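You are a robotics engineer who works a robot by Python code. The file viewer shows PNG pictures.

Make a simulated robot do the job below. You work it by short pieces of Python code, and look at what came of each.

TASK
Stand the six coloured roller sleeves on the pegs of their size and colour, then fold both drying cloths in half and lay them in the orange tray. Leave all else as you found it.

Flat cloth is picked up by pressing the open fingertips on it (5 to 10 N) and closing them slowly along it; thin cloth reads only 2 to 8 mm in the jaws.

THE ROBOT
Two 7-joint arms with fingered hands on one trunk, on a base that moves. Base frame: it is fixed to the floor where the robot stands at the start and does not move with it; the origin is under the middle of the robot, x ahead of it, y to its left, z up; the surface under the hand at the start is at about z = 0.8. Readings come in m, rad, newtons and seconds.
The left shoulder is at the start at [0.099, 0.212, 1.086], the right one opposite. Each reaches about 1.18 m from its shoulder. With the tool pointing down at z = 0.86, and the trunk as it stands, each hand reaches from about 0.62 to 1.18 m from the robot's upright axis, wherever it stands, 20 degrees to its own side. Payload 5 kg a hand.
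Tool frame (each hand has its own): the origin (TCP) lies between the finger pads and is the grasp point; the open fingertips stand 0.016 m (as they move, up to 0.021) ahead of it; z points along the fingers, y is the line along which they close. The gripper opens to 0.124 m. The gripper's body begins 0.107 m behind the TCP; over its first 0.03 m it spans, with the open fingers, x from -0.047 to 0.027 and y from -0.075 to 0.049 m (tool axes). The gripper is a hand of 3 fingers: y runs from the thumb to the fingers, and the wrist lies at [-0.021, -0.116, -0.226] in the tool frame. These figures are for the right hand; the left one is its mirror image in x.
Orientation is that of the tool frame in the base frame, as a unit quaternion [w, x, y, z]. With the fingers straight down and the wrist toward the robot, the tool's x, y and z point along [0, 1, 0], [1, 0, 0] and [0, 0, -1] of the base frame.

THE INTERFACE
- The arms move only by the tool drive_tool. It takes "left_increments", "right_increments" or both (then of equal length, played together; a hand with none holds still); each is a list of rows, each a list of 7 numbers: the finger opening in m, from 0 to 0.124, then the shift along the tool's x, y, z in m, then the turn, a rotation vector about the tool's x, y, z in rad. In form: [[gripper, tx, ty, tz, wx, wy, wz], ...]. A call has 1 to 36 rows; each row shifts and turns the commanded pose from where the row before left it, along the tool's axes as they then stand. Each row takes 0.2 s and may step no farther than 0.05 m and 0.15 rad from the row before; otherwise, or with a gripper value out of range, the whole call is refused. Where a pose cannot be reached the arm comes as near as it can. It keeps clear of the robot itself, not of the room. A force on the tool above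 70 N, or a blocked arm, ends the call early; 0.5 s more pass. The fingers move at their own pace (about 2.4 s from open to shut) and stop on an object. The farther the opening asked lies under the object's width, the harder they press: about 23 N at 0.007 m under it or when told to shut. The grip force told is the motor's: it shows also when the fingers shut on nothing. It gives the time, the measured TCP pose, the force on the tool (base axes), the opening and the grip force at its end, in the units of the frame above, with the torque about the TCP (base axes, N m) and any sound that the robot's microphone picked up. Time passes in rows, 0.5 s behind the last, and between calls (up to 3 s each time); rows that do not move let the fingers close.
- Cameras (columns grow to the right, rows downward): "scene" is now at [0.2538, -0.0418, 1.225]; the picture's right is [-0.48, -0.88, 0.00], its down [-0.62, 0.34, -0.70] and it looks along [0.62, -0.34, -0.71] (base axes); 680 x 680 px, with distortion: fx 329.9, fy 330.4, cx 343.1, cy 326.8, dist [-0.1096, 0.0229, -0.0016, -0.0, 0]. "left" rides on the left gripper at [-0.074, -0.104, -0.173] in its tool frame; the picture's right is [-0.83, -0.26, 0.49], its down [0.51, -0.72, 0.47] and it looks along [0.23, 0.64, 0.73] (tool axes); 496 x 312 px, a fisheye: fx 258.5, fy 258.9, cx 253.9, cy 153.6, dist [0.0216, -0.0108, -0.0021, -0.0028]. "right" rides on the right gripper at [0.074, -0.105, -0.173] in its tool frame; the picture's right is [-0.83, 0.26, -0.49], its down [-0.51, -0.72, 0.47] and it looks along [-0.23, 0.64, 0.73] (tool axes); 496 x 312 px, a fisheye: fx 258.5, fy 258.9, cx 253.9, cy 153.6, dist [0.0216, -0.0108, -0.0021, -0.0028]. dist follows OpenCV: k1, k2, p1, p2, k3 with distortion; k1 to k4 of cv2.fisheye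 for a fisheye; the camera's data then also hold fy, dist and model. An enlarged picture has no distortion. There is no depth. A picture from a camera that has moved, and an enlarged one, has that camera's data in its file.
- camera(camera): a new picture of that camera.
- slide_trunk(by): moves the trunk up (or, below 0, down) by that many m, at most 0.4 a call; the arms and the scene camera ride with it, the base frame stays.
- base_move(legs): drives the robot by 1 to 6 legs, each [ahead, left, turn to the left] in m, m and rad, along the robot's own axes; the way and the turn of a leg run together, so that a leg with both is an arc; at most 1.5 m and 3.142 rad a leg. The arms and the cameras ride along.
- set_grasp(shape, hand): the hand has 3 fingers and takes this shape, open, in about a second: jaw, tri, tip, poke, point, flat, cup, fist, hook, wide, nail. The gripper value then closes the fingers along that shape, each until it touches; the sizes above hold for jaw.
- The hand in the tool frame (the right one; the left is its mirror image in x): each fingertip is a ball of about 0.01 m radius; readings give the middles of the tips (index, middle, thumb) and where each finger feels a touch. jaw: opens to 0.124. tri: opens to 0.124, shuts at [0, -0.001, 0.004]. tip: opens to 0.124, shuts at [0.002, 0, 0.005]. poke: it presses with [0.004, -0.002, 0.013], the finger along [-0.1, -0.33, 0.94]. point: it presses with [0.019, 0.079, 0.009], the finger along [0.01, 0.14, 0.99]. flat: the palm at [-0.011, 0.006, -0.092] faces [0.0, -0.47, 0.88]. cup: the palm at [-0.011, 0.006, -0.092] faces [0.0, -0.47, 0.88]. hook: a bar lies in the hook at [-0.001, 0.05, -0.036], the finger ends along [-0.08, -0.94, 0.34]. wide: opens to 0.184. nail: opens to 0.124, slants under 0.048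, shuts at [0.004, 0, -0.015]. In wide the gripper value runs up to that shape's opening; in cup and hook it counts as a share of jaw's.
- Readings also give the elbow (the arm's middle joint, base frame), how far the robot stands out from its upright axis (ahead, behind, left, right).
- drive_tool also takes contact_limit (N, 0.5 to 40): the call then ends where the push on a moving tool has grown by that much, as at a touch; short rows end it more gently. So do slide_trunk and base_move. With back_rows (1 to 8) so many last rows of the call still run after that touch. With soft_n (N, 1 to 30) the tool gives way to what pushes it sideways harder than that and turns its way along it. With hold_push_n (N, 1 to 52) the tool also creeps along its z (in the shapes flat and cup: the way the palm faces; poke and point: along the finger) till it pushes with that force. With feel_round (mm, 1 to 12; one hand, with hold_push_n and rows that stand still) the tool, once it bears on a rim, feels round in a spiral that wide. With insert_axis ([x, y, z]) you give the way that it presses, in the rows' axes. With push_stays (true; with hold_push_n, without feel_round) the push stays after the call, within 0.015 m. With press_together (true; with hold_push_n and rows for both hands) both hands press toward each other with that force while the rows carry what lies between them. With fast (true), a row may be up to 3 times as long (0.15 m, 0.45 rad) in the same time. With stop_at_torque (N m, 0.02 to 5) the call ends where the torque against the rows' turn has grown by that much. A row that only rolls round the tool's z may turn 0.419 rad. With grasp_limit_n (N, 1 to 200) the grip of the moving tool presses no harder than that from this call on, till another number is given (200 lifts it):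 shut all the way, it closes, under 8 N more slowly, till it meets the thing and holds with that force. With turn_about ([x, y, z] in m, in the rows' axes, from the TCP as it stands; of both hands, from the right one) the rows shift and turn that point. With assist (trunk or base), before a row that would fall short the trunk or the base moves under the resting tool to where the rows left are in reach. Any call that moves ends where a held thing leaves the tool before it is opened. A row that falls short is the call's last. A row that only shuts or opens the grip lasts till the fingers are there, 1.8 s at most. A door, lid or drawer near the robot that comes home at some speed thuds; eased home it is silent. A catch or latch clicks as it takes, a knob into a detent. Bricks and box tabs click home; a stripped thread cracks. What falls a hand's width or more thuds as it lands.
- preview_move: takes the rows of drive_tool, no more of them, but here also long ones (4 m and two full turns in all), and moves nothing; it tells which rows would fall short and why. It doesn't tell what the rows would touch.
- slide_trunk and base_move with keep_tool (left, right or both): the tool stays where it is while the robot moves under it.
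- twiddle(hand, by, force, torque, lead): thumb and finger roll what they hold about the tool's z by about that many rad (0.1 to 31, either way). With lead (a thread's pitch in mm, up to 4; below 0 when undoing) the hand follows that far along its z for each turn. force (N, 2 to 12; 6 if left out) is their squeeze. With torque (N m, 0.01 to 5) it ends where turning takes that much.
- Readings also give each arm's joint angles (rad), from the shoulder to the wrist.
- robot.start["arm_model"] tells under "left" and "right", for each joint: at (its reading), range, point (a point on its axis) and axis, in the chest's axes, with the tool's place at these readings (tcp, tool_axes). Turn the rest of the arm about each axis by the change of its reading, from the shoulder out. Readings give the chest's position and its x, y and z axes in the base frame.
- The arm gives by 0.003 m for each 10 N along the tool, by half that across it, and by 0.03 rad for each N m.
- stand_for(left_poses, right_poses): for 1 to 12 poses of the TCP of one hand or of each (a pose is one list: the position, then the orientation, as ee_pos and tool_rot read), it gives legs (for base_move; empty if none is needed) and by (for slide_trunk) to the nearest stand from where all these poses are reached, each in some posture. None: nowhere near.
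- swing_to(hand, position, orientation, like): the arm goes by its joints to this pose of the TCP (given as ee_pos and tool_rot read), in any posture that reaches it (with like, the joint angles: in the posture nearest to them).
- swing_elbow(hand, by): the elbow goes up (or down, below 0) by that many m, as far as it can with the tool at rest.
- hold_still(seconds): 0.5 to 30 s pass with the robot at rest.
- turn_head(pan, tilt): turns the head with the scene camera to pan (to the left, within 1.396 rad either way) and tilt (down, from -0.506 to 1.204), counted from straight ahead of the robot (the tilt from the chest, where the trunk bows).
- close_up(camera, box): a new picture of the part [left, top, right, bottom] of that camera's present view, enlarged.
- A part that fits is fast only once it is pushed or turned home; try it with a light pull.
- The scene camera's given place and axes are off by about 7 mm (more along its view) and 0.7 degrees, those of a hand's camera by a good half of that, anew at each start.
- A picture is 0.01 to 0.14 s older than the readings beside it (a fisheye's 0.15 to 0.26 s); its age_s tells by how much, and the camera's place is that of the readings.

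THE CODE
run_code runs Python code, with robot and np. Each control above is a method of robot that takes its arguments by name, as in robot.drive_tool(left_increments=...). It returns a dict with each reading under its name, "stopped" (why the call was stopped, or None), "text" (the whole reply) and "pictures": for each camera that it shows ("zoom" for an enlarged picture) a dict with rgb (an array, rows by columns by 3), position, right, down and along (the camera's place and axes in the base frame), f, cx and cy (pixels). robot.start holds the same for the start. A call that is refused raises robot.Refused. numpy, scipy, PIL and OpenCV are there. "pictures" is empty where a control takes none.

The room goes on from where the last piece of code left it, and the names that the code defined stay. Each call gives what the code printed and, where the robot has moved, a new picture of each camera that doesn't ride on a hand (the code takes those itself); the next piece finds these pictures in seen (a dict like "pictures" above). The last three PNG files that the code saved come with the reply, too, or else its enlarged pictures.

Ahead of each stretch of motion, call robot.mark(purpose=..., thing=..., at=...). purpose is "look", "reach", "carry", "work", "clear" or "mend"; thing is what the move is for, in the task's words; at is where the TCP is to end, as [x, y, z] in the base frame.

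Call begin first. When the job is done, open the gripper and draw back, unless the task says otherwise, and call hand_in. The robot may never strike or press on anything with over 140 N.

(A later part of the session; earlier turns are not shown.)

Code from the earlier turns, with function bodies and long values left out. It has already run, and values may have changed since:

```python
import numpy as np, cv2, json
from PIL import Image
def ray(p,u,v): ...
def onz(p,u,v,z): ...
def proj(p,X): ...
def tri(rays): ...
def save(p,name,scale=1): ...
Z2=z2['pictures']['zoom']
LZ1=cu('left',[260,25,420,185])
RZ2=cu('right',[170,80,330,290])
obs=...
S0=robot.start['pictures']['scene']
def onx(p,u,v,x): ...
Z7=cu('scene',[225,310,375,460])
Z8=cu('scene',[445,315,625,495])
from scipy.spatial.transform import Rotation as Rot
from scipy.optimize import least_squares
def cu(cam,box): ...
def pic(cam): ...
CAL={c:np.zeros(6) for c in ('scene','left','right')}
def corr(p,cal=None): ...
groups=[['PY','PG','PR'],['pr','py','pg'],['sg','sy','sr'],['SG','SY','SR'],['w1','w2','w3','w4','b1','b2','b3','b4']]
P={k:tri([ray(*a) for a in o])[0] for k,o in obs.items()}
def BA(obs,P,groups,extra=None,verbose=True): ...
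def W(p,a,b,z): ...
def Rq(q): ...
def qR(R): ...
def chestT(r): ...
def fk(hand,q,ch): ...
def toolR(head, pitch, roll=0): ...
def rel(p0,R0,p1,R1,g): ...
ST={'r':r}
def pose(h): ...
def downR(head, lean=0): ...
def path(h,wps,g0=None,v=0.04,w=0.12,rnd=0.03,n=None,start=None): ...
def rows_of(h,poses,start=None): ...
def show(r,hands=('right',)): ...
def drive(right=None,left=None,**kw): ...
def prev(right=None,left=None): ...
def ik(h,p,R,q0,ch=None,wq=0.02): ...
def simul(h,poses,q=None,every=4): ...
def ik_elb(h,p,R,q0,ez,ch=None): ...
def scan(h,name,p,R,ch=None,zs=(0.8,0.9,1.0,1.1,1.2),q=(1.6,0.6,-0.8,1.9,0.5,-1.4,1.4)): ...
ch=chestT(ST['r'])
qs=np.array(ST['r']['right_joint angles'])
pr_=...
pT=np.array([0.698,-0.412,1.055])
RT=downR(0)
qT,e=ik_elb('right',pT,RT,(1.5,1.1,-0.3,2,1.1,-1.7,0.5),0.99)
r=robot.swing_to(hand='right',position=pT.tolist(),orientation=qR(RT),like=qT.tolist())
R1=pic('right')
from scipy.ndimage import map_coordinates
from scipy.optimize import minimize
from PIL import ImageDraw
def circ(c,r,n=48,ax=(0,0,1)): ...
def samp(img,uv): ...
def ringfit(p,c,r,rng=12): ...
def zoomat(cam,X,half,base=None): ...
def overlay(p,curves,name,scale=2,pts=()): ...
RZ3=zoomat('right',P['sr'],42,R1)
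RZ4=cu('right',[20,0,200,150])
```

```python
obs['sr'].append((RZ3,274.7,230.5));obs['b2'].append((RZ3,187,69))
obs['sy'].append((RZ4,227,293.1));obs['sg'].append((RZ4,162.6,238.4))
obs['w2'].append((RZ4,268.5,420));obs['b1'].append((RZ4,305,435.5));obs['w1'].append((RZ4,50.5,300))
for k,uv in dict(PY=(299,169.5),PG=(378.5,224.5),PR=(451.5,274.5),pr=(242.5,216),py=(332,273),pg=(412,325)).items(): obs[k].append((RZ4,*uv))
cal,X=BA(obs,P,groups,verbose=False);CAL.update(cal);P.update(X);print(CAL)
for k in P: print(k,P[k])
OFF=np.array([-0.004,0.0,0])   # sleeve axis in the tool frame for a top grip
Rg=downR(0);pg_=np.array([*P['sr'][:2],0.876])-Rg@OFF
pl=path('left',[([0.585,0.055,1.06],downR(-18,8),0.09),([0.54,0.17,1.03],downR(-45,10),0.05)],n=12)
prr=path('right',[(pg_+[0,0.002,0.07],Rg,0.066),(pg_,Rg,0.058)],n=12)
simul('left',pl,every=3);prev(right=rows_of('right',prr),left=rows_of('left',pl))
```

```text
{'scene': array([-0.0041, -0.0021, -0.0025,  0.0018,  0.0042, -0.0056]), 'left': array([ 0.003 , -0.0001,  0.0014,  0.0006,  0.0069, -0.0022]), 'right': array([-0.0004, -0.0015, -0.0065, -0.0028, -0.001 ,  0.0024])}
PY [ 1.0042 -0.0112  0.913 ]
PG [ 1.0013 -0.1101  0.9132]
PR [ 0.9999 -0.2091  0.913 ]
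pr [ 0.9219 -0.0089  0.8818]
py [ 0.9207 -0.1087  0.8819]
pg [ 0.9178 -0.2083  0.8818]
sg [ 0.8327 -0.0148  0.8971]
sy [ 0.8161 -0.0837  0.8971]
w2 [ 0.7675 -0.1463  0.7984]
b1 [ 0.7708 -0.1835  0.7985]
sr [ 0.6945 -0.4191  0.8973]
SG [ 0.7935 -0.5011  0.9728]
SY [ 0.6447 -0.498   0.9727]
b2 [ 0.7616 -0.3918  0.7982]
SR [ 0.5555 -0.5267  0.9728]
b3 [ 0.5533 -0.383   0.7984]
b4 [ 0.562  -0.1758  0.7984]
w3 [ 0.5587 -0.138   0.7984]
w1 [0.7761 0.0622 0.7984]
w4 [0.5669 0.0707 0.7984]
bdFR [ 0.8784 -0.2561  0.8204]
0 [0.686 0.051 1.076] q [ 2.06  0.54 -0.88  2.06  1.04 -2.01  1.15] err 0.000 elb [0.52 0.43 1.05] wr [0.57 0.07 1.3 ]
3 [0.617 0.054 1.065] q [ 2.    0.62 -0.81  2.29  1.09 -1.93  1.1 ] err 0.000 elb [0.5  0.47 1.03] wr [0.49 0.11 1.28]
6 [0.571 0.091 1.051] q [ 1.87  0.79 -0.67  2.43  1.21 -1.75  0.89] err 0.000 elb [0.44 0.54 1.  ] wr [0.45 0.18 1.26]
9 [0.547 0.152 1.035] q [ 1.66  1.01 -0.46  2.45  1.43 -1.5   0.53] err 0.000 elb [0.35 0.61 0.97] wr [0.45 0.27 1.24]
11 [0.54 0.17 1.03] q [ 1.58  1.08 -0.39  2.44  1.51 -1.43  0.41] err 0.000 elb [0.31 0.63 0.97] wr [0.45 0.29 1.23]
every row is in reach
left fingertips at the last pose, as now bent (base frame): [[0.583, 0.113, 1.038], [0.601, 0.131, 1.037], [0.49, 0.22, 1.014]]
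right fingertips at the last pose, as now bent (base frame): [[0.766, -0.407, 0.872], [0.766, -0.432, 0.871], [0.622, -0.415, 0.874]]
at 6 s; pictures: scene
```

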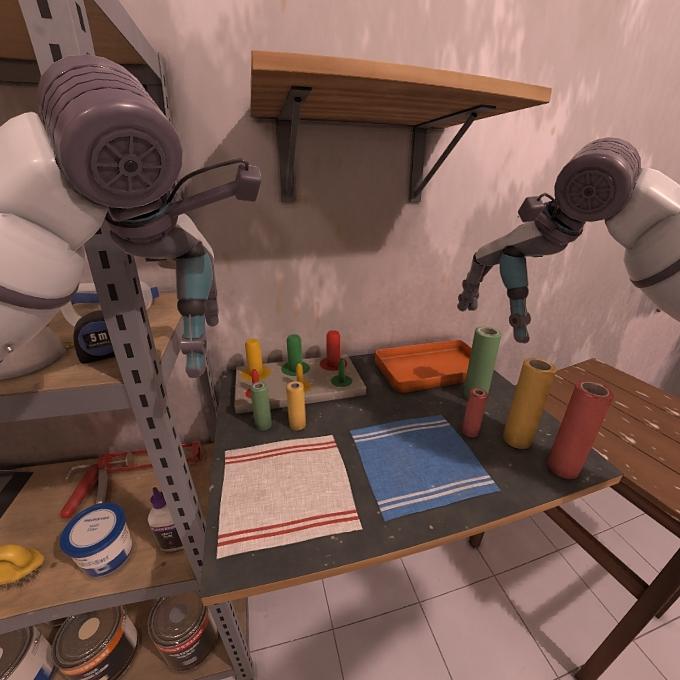

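```python
pg_=np.array([0.696,-0.4195,0.877])-Rg@OFF
prr=path('right',[(pg_+[0,0.002,0.07],Rg,0.066),(pg_,Rg,0.058)],n=12)
robot.mark(purpose='reach',thing='small red roller sleeve',at=pg_.tolist())
r=drive(right=rows_of('right',prr),left=rows_of('left',pl))
print(r['right_fingertips'],r['chest position'])
R2=pic('right');RZ5=zoomat('right',P['sr'],60,R2)
print(ringfit(RZ5,P['sr'],0.0098,20))
p,R=pose('right');tips=[p+R@np.array(t) for t in r['right_fingertips']]
overlay(RZ5,[circ(P['sr'],0.0098),circ(P['sr']-[0,0,0.0995],0.0165)]+[circ(t,0.01,24,ax=t-RZ5['position']) for t in tips],'a.png')
SZ=zoomat('scene',P['sr'],57)
overlay(SZ,[circ(P['sr'],0.0098,24)]+[circ(t,0.01,24,ax=t-SZ['position']) for t in tips],'b.png',scale=1.5)
```

```text
t 9.2 stopped: None
right pos [0.6946, -0.4166, 0.877] rot [0.001, 0.706, 0.708, 0.0] F [0.4, 0.7, -0.5] gap 0.0585 grip 0.0 elbow [0.2121, -0.6773, 1.037] q [1.593, 1.372, -0.859, 2.072, 1.126, -1.215, 0.696]
left pos [0.5407, 0.1697, 1.0294] rot [0.082, 0.92, 0.382, 0.035] F [-0.3, -0.3, 0.1] gap 0.0495 grip 0.1 elbow [0.2652, 0.6616, 1.0621] q [1.923, 1.271, -0.831, 2.44, 1.562, -1.175, 0.421]
   left joints allow a turn about the tool's z of : [3.665, -0.349]
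   right joints allow a turn about the tool's z of : [2.269, -3.491]
[[0.0078, 0.0386, 0.0055], [-0.0156, 0.0392, 0.0051], [0.0002, -0.0406, 0.005]] [0.0824, -0.0, 1.0981]
(array([234.7492, 232.8891]), array([-7.086 , -1.4398]), np.float64(65.76593221164607))
at 9 s; pictures: scene, a.png, b.png
```

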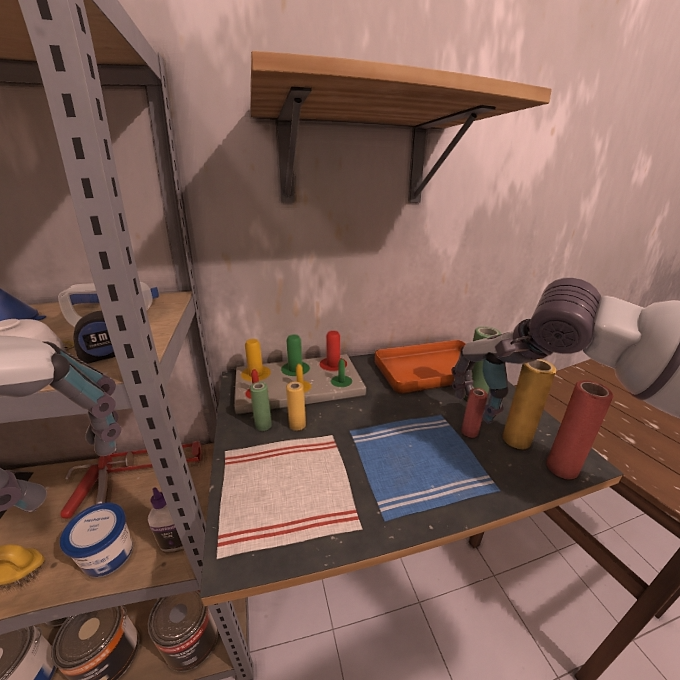

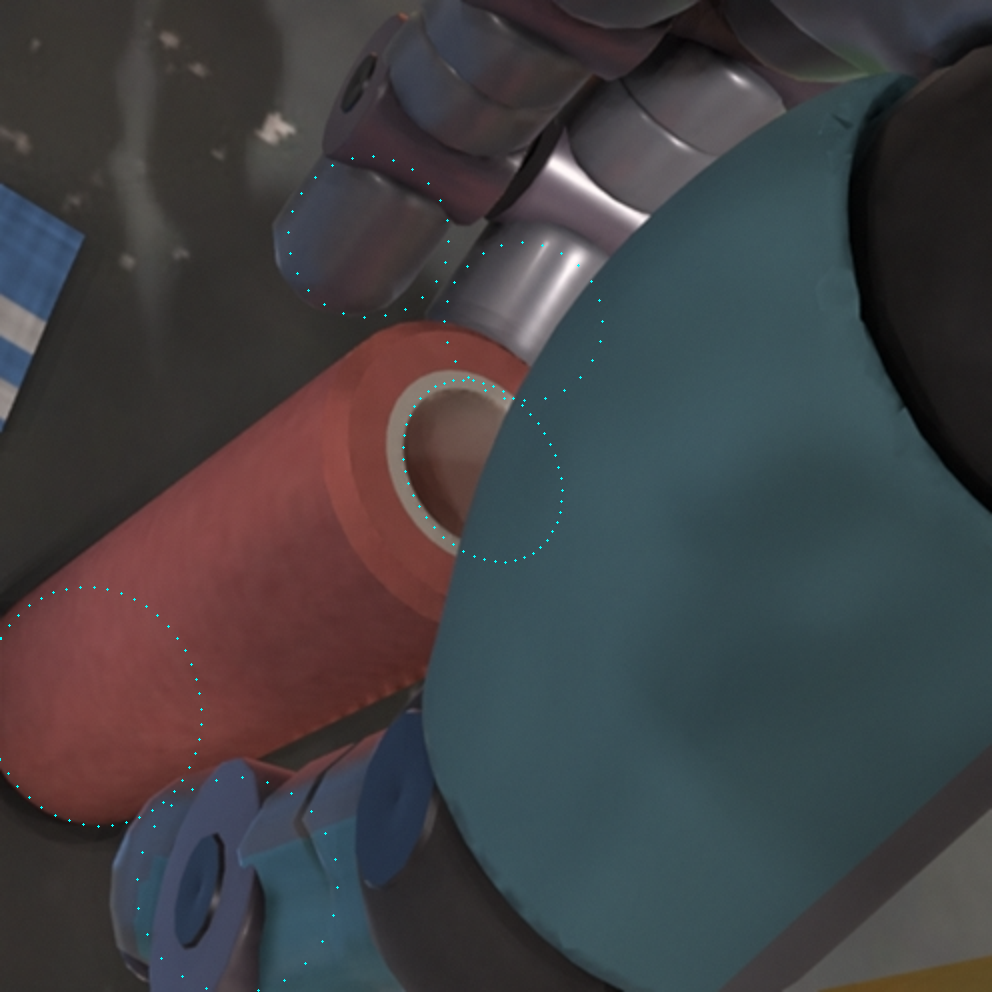

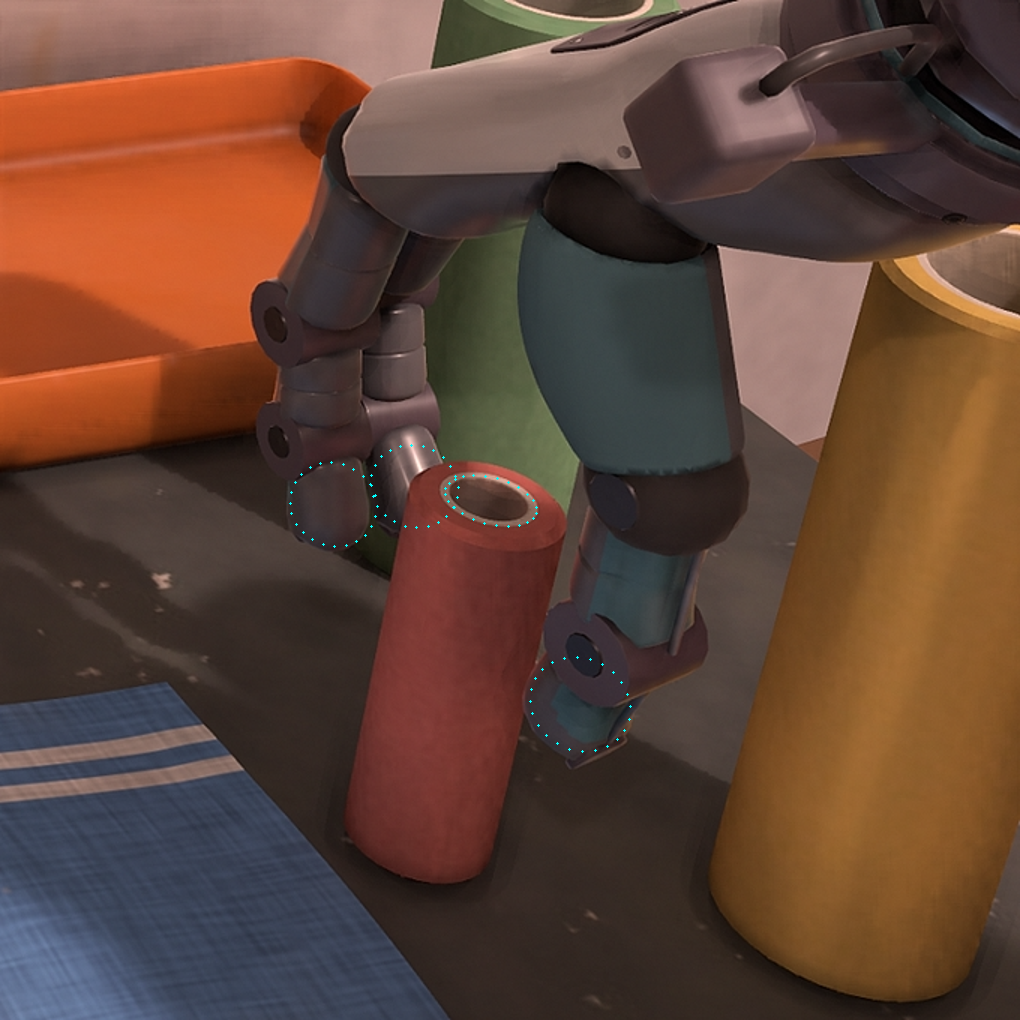

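```python
obs['sr'].append((RZ5,234.7,232.9));obs['b2'].append((RZ5,42,118))
r=drive(right=[[0.0,0,0,0,0,0,0]],grasp_limit_n=12)
print(r['right_fingertips'])
assert 0.022<r['right_finger_gap']<0.036
p,R=pose('right');zg=p[2]-0.798
Rp=downR(20);tgt=np.array([0.9225,-0.0087,0.882+0.009+zg])-Rp@OFF
pp=path('right',[(p+[0,0.003,0.07],None,0),([0.73,-0.34,1.0],downR(4),0),(tgt+[0,0,0.03],Rp,0),(tgt,Rp,0)],g0=0,rnd=0.025)
prev(right=rows_of('right',pp))
robot.mark(purpose='carry',thing='small red roller sleeve to the small red peg',at=(tgt-[0,0,0.07]).tolist())
r=drive(right=rows_of('right',pp));print(r['right_fingertips'])
R3=pic('right');RZ6=zoomat('right',P['pr']+[0,0,0.02],50,R3);SZ2=zoomat('scene',P['pr']+[0,0,0.03],57)
p,R=pose('right');bot=p+R@(OFF+[0,0,zg]);top=bot-R[:,2]*0.1
overlay(RZ6,[circ(bot,0.0165),circ(top,0.0098),circ(P['pr'],0.0035,12),circ(P['pr']-[0,0,0.06],0.025)],'a.png')
overlay(SZ2,[circ(bot,0.0165),circ(top,0.0098),circ(P['pr'],0.0035,12),circ(P['pr']-[0,0,0.06],0.025)],'b.png',1.5)
```

```text
t 10.9 stopped: None
right pos [0.6948, -0.4166, 0.8772] rot [0.001, 0.706, 0.708, 0.0] F [-0.2, -0.1, -0.2] gap 0.0255 grip 8.2 elbow [0.2121, -0.6773, 1.037] q [1.595, 1.37, -0.859, 2.072, 1.126, -1.215, 0.696]
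   left_mean force : [0.01, 0.07, -0.16]
   right_mean force : [0.04, -0.08, 0.25]
   right_touch : [[0.0046, 0.0109, 0.0054], [-0.0094, 0.012, 0.0052], [-0.0018, -0.0196, 0.0037]]
   right joints allow a turn about the tool's z of : [2.269, -3.491]
[[0.0086, 0.0183, 0.0052], [-0.0145, 0.0191, 0.0049], [0.0004, -0.0291, 0.0034]]
every row is in reach
right fingertips at the last pose, as now bent (base frame): [[0.939, 0.008, 0.966], [0.948, -0.014, 0.966], [0.897, -0.016, 0.967]]
t 14.6 stopped: None
right pos [0.9234, -0.0061, 0.971] rot [-0.001, 0.576, 0.817, -0.002] F [-0.6, -0.1, 0.1] gap 0.0219 grip 11.7 elbow [0.5494, -0.3677, 1.0204] q [2.014, 0.391, -1.026, 1.415, 0.969, -1.447, 0.522]
   right_touch : [[0.0054, 0.0115, 0.005], [-0.0108, 0.0133, 0.0046], [-0.0012, -0.0195, 0.0033]]
   right joints allow a turn about the tool's z of : [2.269, -1.745]
[[0.0081, 0.0169, 0.0044], [-0.016, 0.0177, 0.0053], [-0.0008, -0.0274, 0.0026]]
at 15 s; pictures: scene, a.png, b.png
```

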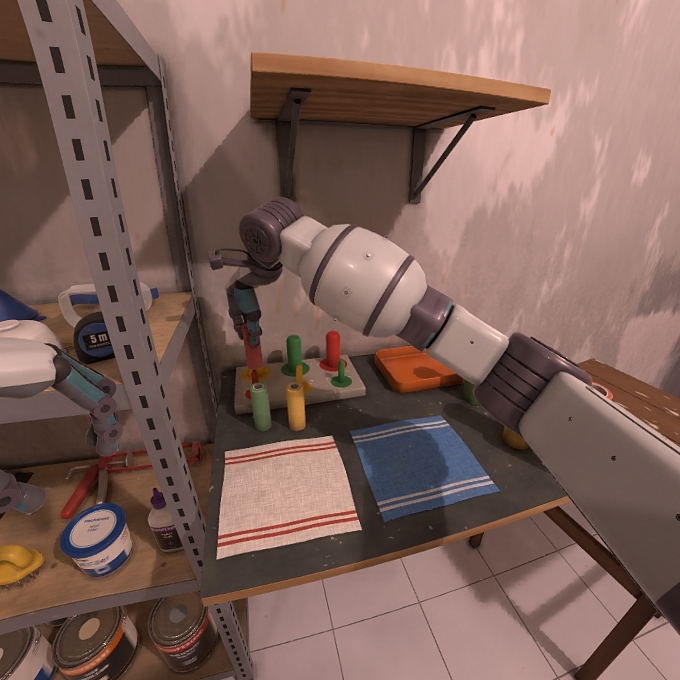

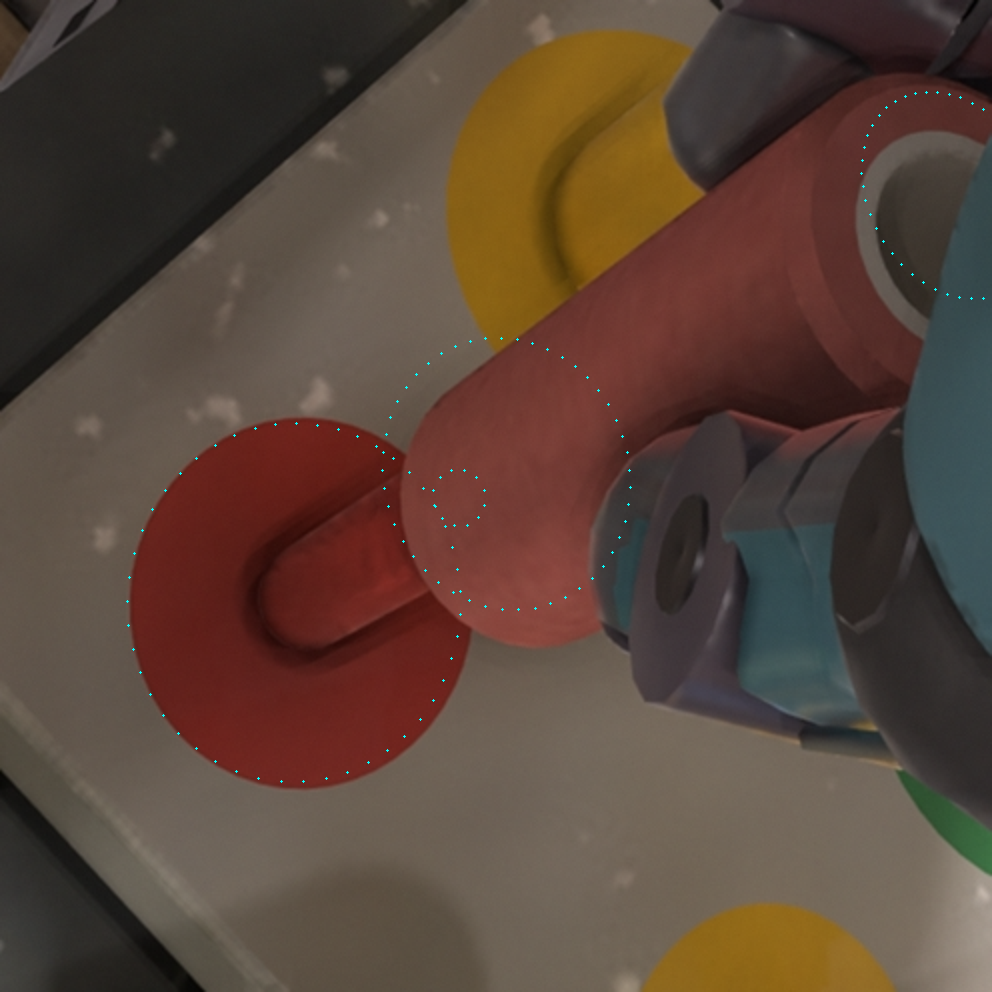

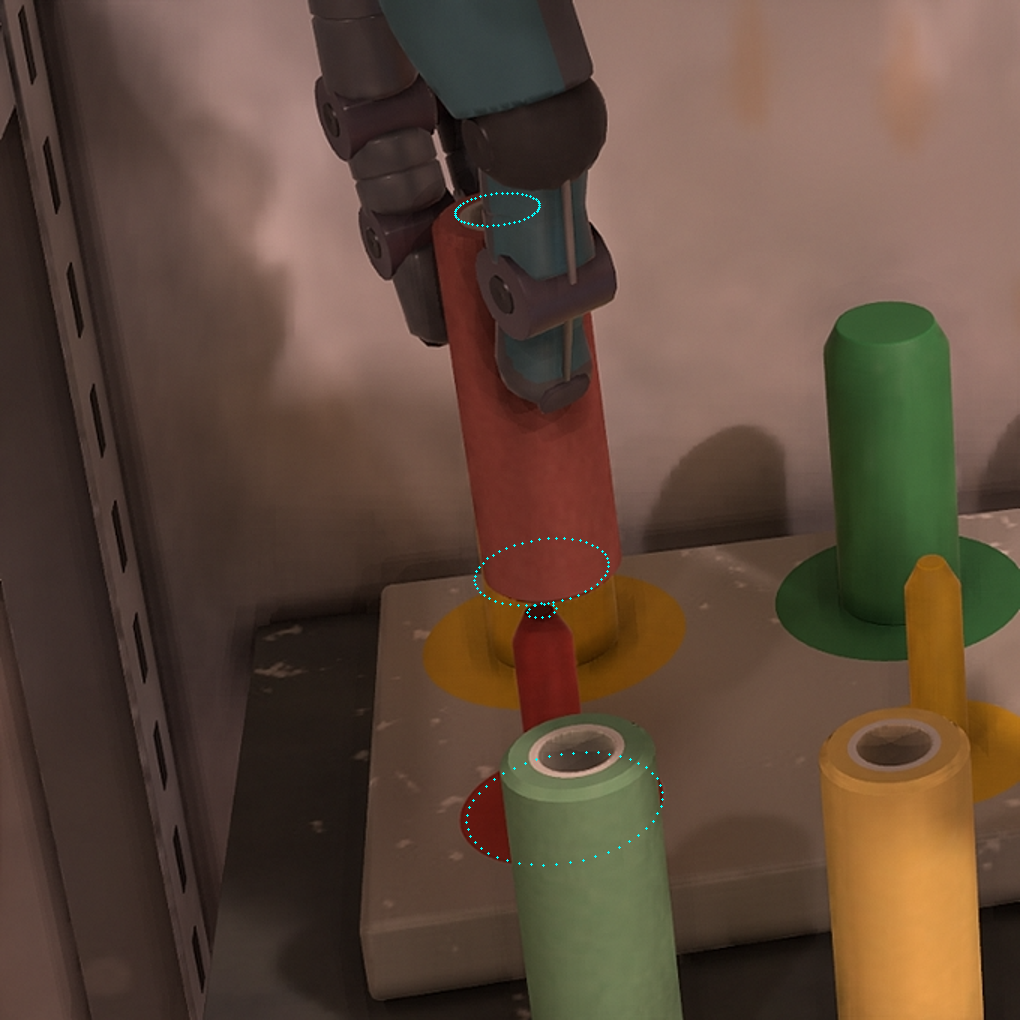

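```python
from scipy.ndimage import gaussian_filter
HUE={'red':0,'yellow':38,'green':115}
def huemask(rgb,col):
    hsv=cv2.cvtColor(np.ascontiguousarray(rgb),cv2.COLOR_RGB2HSV_FULL).astype(float);h=hsv[...,0]*360/256;s=hsv[...,1]/255
    d=np.abs((h-HUE[col]+180)%360-180)
    return (d<{'red':14,'yellow':13,'green':40}[col])&(s>{'red':0.38,'yellow':0.5,'green':0.2}[col])
def axis_of(x): 
    a=np.array([x[3],x[4],1.]);return a/np.linalg.norm(a)
def sil(q,x,rad,Hh,ch=0.002):
    """silhouette points: list of (X3d, kind, outward 3d dir)"""
    b=x[:3];a=axis_of(x);o=q['position'];w=(o-b)-a*((o-b)@a);D=np.linalg.norm(w);e1=w/D;e2=np.cross(a,e1);al=np.arccos(rad/D);out=[]
    for sg in(1,-1):
        n=np.cos(al)*e1+sg*np.sin(al)*e2
        for h in np.linspace(0.005,Hh-0.006,26): out.append((b+a*h+rad*n,0,n))
    for t in np.linspace(-al,al,22)[1:-1]:
        n=np.cos(t)*e1+np.sin(t)*e2;out.append((b+a*ch+rad*n,1,n*0.5-a))
    return out
def fitcyl(views,b0,rad,Hh,col,tilt0=(0,0),zsig=0.0015,iters=(0.006,0.003,0.0015,0.001)):
    x=np.r_[b0,tilt0].astype(float);qs_=[corr(p) for p in views]
    ims=[[gaussian_filter(p['rgb'][...,c].astype(float),0.8) for c in range(3)] for p in views]
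    ms=[gaussian_filter(huemask(p['rgb'],col).astype(float),1.0) for p in views]
    for rng in iters:
        E=[]
        for vi,q in enumerate(qs_):
            S=sil(q,x,rad,Hh);Xs=np.array([s[0] for s in S]);uv=proj(q,Xs);uv2=proj(q,Xs+0.001*np.array([s[2] for s in S]));Hh_,W_=ms[vi].shape
            for (X,kind,_),u,u2 in zip(S,uv,uv2):
                n=(u2-u)/np.linalg.norm(u2-u);pxm=q['f']/((X-q['position'])@q['along']);L=max(3,rng*pxm);t=np.arange(-L,L+.1,0.5);pts=u+np.outer(t,n)
                if pts.min()<3 or pts[:,0].max()>W_-4 or pts[:,1].max()>Hh_-4: continue
                g=np.sqrt(sum((samp(c,pts+n)-samp(c,pts-n))**2 for c in ims[vi]))*(samp(ms[vi],pts-3.5*n)>0.6)*(1.0-0.6*samp(ms[vi],pts+3.5*n))
                i=g.argmax()
                if g[i]>7 and 0<i<len(t)-1: E.append((vi,kind,pts[i],ray(q,*pts[i])))
        def f(y):
            b=y[:3];a=axis_of(y);r=[]
            for vi,kind,_,(o,d) in E:
                if kind==0:
                    n=np.cross(d,a);n/=np.linalg.norm(n);r.append(abs((o-b)@n)-rad)
                else:
                    c=b+a*0.002;X=o+d*((c-o)@a)/(d@a);r.append((np.linalg.norm(X-c)-rad)*abs(d@a))
            return np.r_[np.array(r)/0.0003,(y[2]-b0[2])/zsig*3]
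        s=least_squares(f,x,loss='cauchy',x_scale=[.001]*3+[.01]*2);x=s.x
    res=np.abs(s.fun[:-1]);print('inliers',[(vi,k,sum(1 for e,r_ in zip(E,res) if e[0]==vi and e[1]==k and r_<2)) for vi in range(len(views)) for k in(0,1)],'bottom',x[:3],'tilt deg',np.degrees(x[3:]))
    return x
def ovcyl(p,x,rad,Hh,name,scale,extra=()):
    overlay(p,[np.array([s[0] for s in sil(corr(p),x,rad,Hh)]),circ(x[:3]+axis_of(x)*Hh,0.0098 if rad<0.02 else 0.021,ax=axis_of(x))]+list(extra),name,scale)
x=fitcyl([RZ6,SZ2],bot+[-0.002,-0.003,0],0.0165,0.1,'red')
ovcyl(RZ6,x,0.0165,0.1,'a.png',2);ovcyl(SZ2,x,0.0165,0.1,'b.png',1.5)
print(bot,P['pr'])
```

```text
inliers [(0, 0, 27), (0, 1, 20), (1, 0, 35), (1, 1, 13)] bottom [ 0.922  -0.0137  0.8938] tilt deg [-4.7928  1.6551]
[ 0.9244 -0.01    0.8918] [ 0.9219 -0.0089  0.8818]
at 15 s; pictures: a.png, b.png
```

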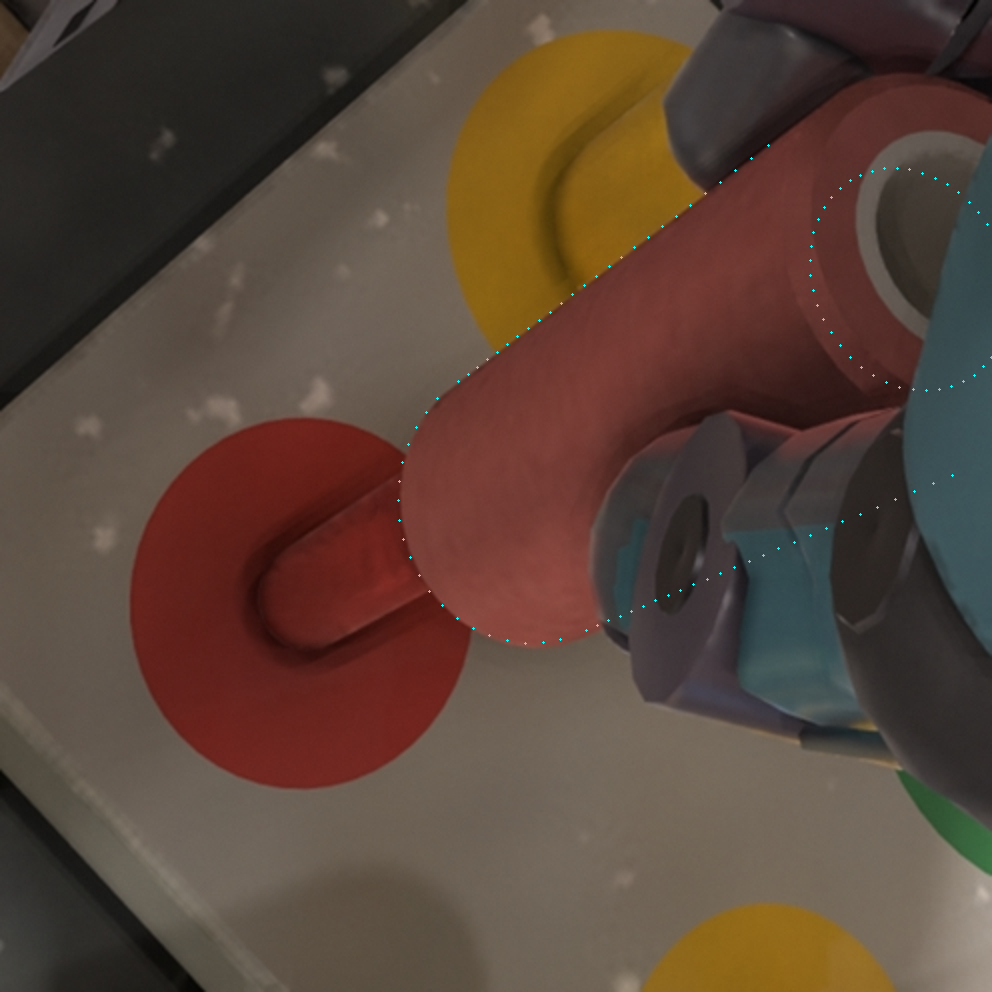

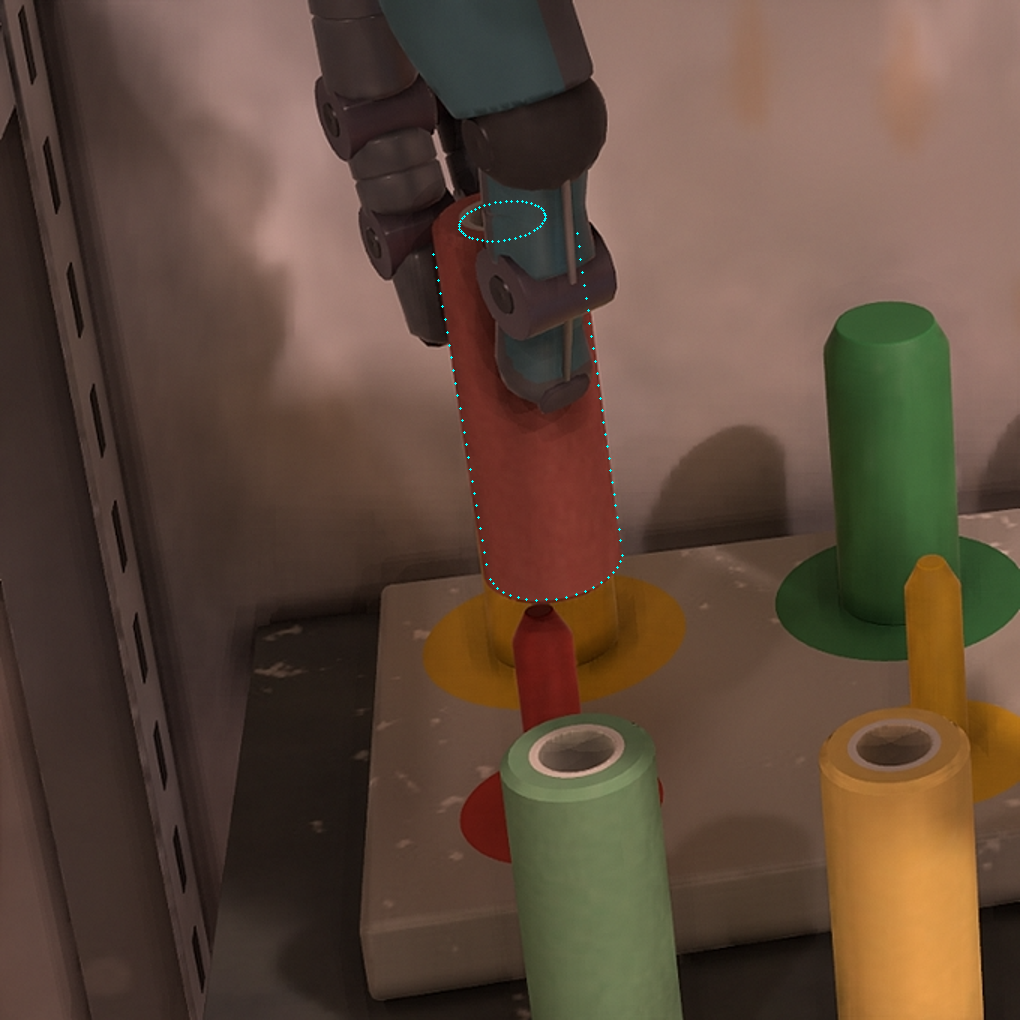

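```python
def fitcyl(views,b0,rad,Hh,col,tilt0=(0,0),zsig=0.0015,iters=(0.006,0.004,0.002,0.0015,0.001),rr=None):
    rr=rr or (0.0098 if rad<0.02 else 0.0208)
    x=np.r_[b0,tilt0].astype(float);qs_=[corr(p) for p in views]
    ims=[[gaussian_filter(p['rgb'][...,c].astype(float),0.8) for c in range(3)] for p in views]
    mn=[gaussian_filter(p['rgb'].min(2).astype(float),0.8) for p in views]
    ms=[gaussian_filter(huemask(p['rgb'],col).astype(float),1.0) for p in views]
    for rng in iters:
        E=[]
        for vi,q in enumerate(qs_):
            S=sil(q,x,rad,Hh);a=axis_of(x);c=x[:3]+a*Hh
            if (q['position']-c)@a>0.02: S+=[(X,2,(X-c)/rr) for X in circ(c,rr,40,a)]
            Xs=np.array([s[0] for s in S]);uv=proj(q,Xs);uv2=proj(q,Xs+0.001*np.array([s[2] for s in S]));Hh_,W_=ms[vi].shape
            for (X,kind,_),u,u2 in zip(S,uv,uv2):
                k1=np.linalg.norm(u2-u);n=(u2-u)/k1;pxm=q['f']/((X-q['position'])@q['along']);L=max(3,rng*pxm);t=np.arange(-L,L+.1,0.5);pts=u+np.outer(t,n)
                if pts.min()<3 or pts[:,0].max()>W_-4 or pts[:,1].max()>Hh_-4: continue
                if kind<2:
                    g=np.sqrt(sum((samp(c_,pts+n)-samp(c_,pts-n))**2 for c_ in ims[vi]))*(samp(ms[vi],pts-3.5*n)>0.6)*(1.0-0.6*samp(ms[vi],pts+3.5*n))
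                else:
                    w=max(2,1.6*k1);box=(samp(mn[vi],pts-0.35*w*n)+samp(mn[vi],pts)+samp(mn[vi],pts+0.35*w*n))/3
                    g=(2*box-samp(mn[vi],pts+w*n)-samp(mn[vi],pts-w*n))*0.4*(samp(ms[vi],pts+1.3*w*n)>0.5)*(samp(ms[vi],pts)<0.5)
                i=g.argmax()
                if g[i]>7 and 0<i<len(t)-1: E.append((vi,kind,pts[i],ray(q,*pts[i])))
        def f(y):
            b=y[:3];a=axis_of(y);r=[]
            for vi,kind,_,(o,d) in E:
                if kind==0:
                    n=np.cross(d,a);n/=np.linalg.norm(n);r.append(abs((o-b)@n)-rad)
                else:
                    c=b+a*(0.002 if kind==1 else Hh);X=o+d*((c-o)@a)/(d@a);r.append((np.linalg.norm(X-c)-(rad if kind==1 else rr))*abs(d@a))
            return np.r_[np.array(r)/max(0.0003,rng/5),(y[2]-b0[2])/zsig*3]
        s=least_squares(f,x,loss='cauchy',x_scale=[.001]*3+[.01]*2);x=s.x
    res=np.abs(s.fun[:-1]);print('inliers',[[sum(1 for e,r_ in zip(E,res) if e[0]==vi and e[1]==k and r_<2) for k in(0,1,2)] for vi in range(len(views))],'bottom',x[:3],'tilt deg',np.degrees(x[3:]))
    return x
x=fitcyl([RZ6,SZ2],bot+[-0.002,-0.003,0],0.0165,0.1,'red')
ovcyl(RZ6,x,0.0165,0.1,'a.png',2);ovcyl(SZ2,x,0.0165,0.1,'b.png',1.5)
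p,R=pose('right');print('axis in tool',R.T@(x[:3]-p),R.T@(x[:3]+axis_of(x)*0.075-p))
```

```text
inliers [[27, 20, 17], [19, 17, 13]] bottom [ 0.9217 -0.0135  0.8928] tilt deg [-0.5664  0.7574]
axis in tool [-0.0063 -0.0037  0.0782] [-0.0052 -0.0044  0.0032]
at 15 s; pictures: a.png, b.png
```

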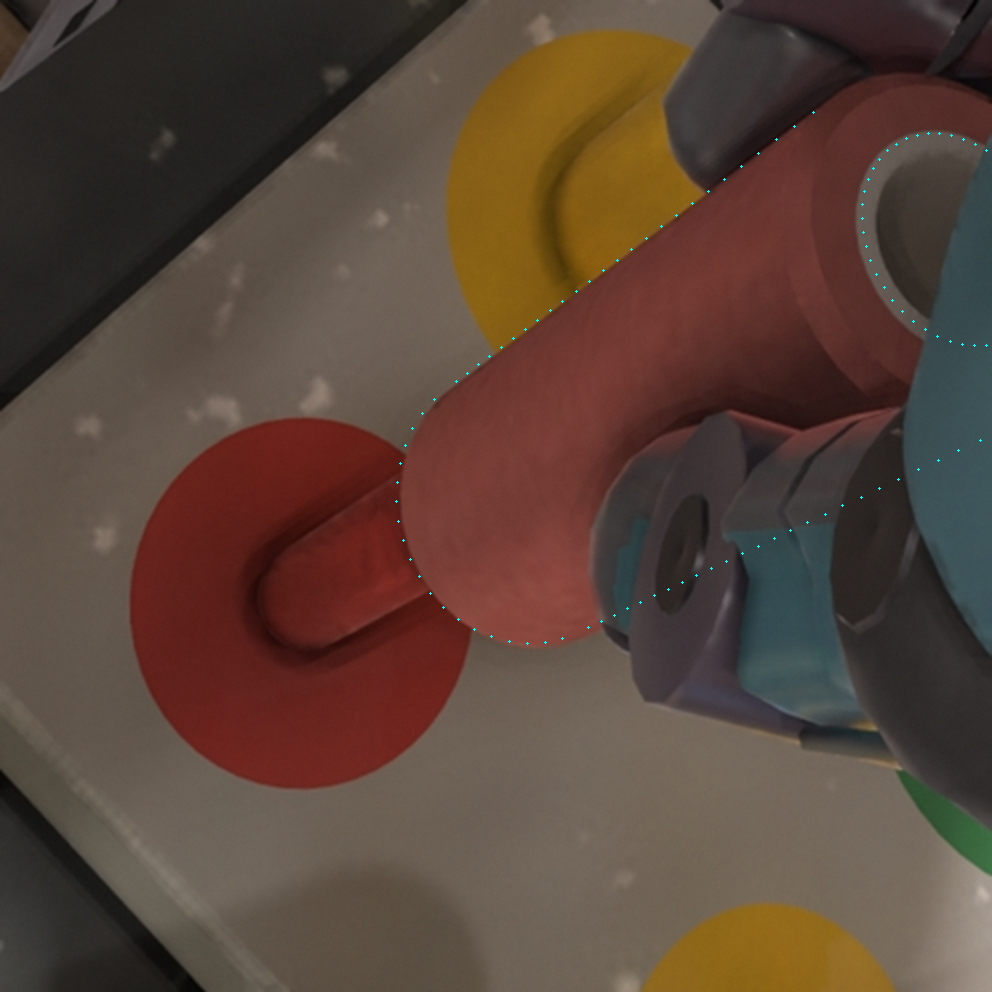

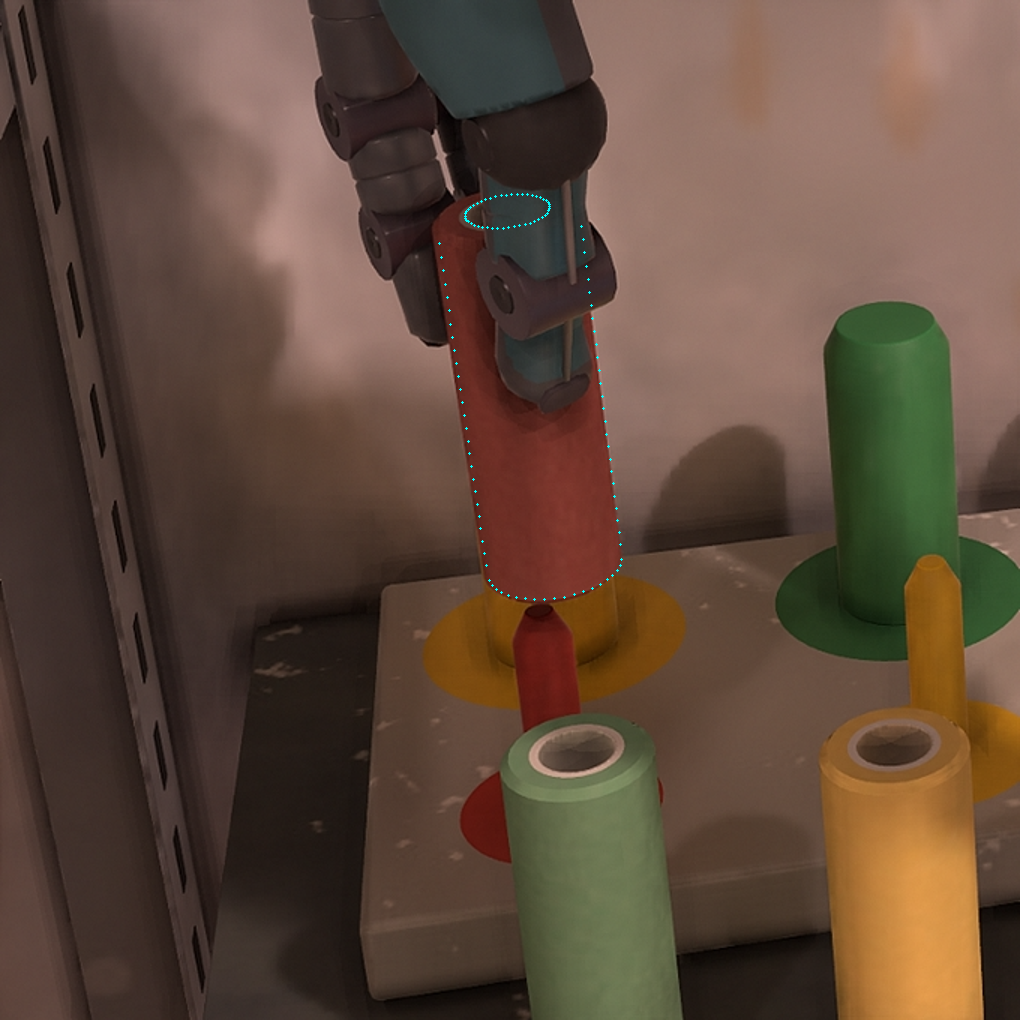

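```python
def insert(x,peg,ztop,zboard,lim=5,over=0.003,fix=True):
    p,R=pose('right');a=axis_of(x);rv=np.cross(a,[0,0,1.]) if fix else np.zeros(3);dR=Rot.from_rotvec(rv).as_matrix();R2=dR@R
    off=dR@(x[:3]-p)
    z1=max(ztop+0.004,min(x[2]-0.003,ztop+0.008))
    poses=[]
    p1=np.array([peg[0],peg[1],z1])-off
    poses.append((p+(p1-p)*0.6,Rot.from_rotvec(rv*0.6).as_matrix()@R,0));poses.append((p1,R2,0))
    n=int(np.ceil((z1-zboard+over)/0.008))
    for z in np.linspace(z1,zboard-over,n+1)[1:]: poses.append((np.array([peg[0],peg[1],z])-off,R2,0))
    r=drive(right=rows_of('right',poses),contact_limit=lim)
    p,R=pose('right');print('bottom now',p+off);return r
r=insert(x,[0.922,-0.0084],0.882,0.822)
a=zoomat('scene',P['pr'],57);save(a,'a.png')
b=zoomat('right',P['pr']-[0,0,0.04],60);save(b,'b.png')
```

```text
t 18.7 stopped: stopped in row 11 (right hand): the force on the tool changed by as much as was asked; the commanded pose now lies on the row's line, as far along as the tool got
right pos [0.9259, -0.002, 0.8995] rot [-0.007, 0.576, 0.817, 0.004] F [-0.5, -0.8, 0.1] gap 0.0225 grip 11.7 elbow [0.5373, -0.3723, 0.981] q [1.925, 0.403, -1.047, 1.429, 0.925, -1.365, 0.539]
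   right_touch : [[0.0052, 0.0097, 0.0042], [-0.0116, 0.0125, 0.0049], [-0.0011, -0.019, 0.0034]]
   right joints allow a turn about the tool's z of : [2.269, -1.745]
   stopped in row 11 (right hand) : the force on the tool changed by as much as was asked; the commanded pose now lies on the row's line, as far along as the tool got
bottom now [ 0.9234 -0.0083  0.8213]
at 19 s; pictures: scene, a.png, b.png
```

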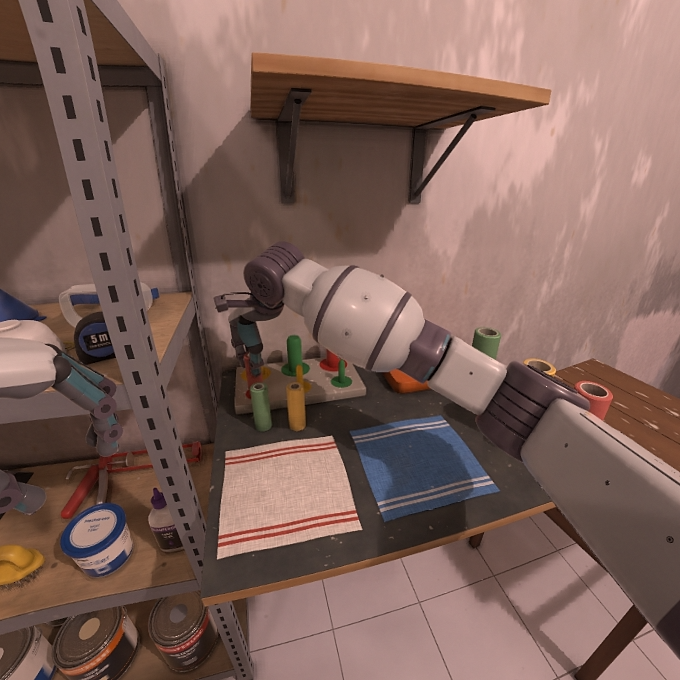

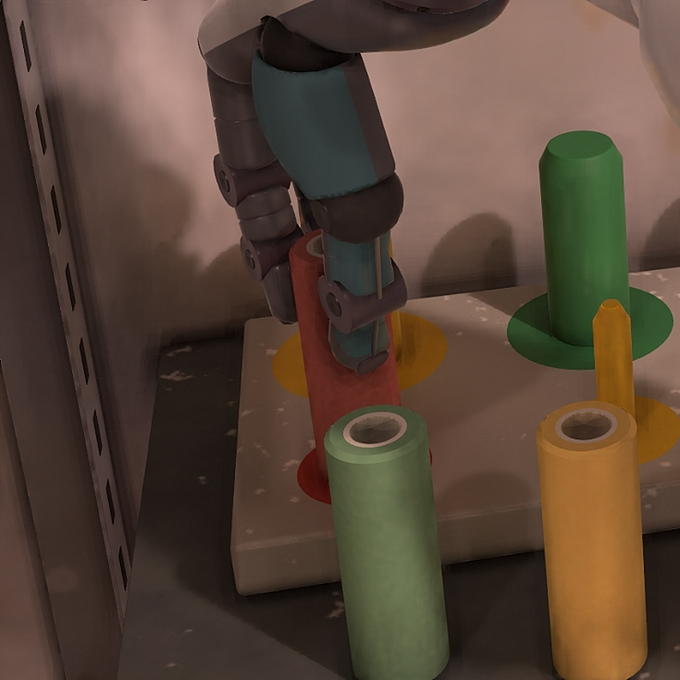

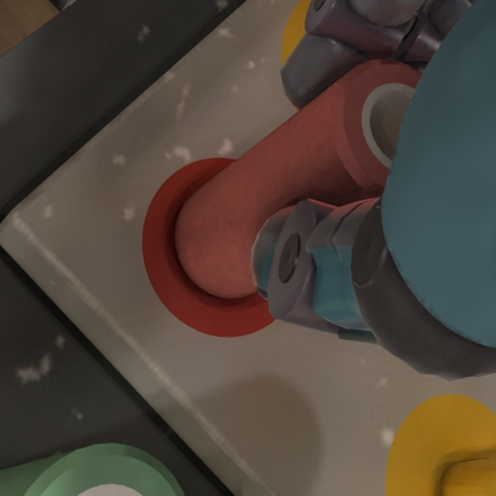

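```python
S2=seen['scene'];S2['cam']='scene'
r=ST['r'];_,_,pts,axs=fk('right',r['right_joint angles'],chestT(r))
overlay(S2,[circ(pts[i],rad,36,ax=pts[i]-S2['position']) for i,rad in((3,0.06),(4,0.06),(5,0.06))]+[circ(P['SR'],0.021,16)],'a.png',1.5,pts=pts[2:])
print(np.array(pts),np.array(axs))
def segd(a,b,c,d,n=25):
    A=np.linspace(a,b,n)[:,None];B=np.linspace(c,d,n)[None];return np.linalg.norm(A-B,axis=2).min()
def clear(h,q,obst):
    _,_,pts,_=fk(h,q,chestT(ST['r']))
    return {k:round(min(segd(pts[i],pts[j],a,b) for i,j in((2,3),(3,4),(4,5))),3) for k,(a,b) in obst.items()}
OB={k:(P[k]-[0,0,0.175],P[k]) for k in('SR','SY','SG')}
# replay of the moves so far with the least-change rule
q=simul('right',pp,q=[1.595,1.37,-0.859,2.072,1.126,-1.215,0.696],every=30)
for hd in(0,20):
  for ez in(0.95,1.0,1.1,1.15):
    q,e=ik_elb('right',np.array([0.82,-0.08,0.877]),downR(hd),r['right_joint angles'],ez);print(hd,ez,np.round(q,2),clear('right',q,OB))
```

```text
[[ 0.0974 -0.1286  1.0878]
 [ 0.0974 -0.2123  1.0878]
 [ 0.2245 -0.2686  1.0518]
 [ 0.5375 -0.3713  0.9818]
 [ 0.649  -0.2857  1.0203]
 [ 0.8242 -0.0655  1.1254]
 [ 0.855  -0.0537  1.0814]] [[ 0.0001 -1.     -0.0001]
 [-0.2723  0.     -0.9622]
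 [ 0.8852 -0.3921 -0.2505]
 [ 0.0471 -0.4601  0.8866]
 [ 0.5832  0.7332  0.3496]
 [ 0.6759 -0.6768  0.2916]
 [ 0.5601  0.2146 -0.8001]]
0 [ 0.695 -0.416  0.892] q [ 1.61  1.37 -0.85  2.07  1.14 -1.24  0.69] err 0.000 elb [ 0.21 -0.68  1.04] wr [ 0.58 -0.44  1.12]
15 [ 0.921 -0.005  0.97 ] q [ 2.02  0.4  -1.04  1.42  0.98 -1.43  0.53] err 0.000 elb [ 0.55 -0.37  1.02] wr [ 0.82 -0.06  1.2 ]
0 0.95 [ 1.82  0.6  -1.03  1.83  0.76 -1.61  0.98] {'SR': np.float64(0.098), 'SY': np.float64(0.146), 'SG': np.float64(0.263)}
0 1.0 [ 1.95  0.65 -1.21  1.83  0.85 -1.52  1.07] {'SR': np.float64(0.088), 'SY': np.float64(0.141), 'SG': np.float64(0.259)}
0 1.1 [ 2.23  0.69 -1.58  1.83  1.   -1.32  1.22] {'SR': np.float64(0.148), 'SY': np.float64(0.18), 'SG': np.float64(0.279)}
0 1.15 [ 2.38  0.68 -1.77  1.83  1.06 -1.22  1.29] {'SR': np.float64(0.193), 'SY': np.float64(0.213), 'SG': np.float64(0.3)}
20 0.95 [ 1.8   0.65 -1.    1.81  0.93 -1.42  0.63] {'SR': np.float64(0.093), 'SY': np.float64(0.135), 'SG': np.float64(0.253)}
20 1.0 [ 1.94  0.7  -1.19  1.81  1.01 -1.32  0.7 ] {'SR': np.float64(0.087), 'SY': np.float64(0.134), 'SG': np.float64(0.251)}
20 1.1 [ 2.23  0.74 -1.58  1.81  1.14 -1.1   0.83] {'SR': np.float64(0.146), 'SY': np.float64(0.174), 'SG': np.float64(0.272)}
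20 1.15 [ 2.39  0.73 -1.78  1.81  1.2  -0.99  0.88] {'SR': np.float64(0.189), 'SY': np.float64(0.205), 'SG': np.float64(0.291)}
at 19 s; pictures: a.png
```

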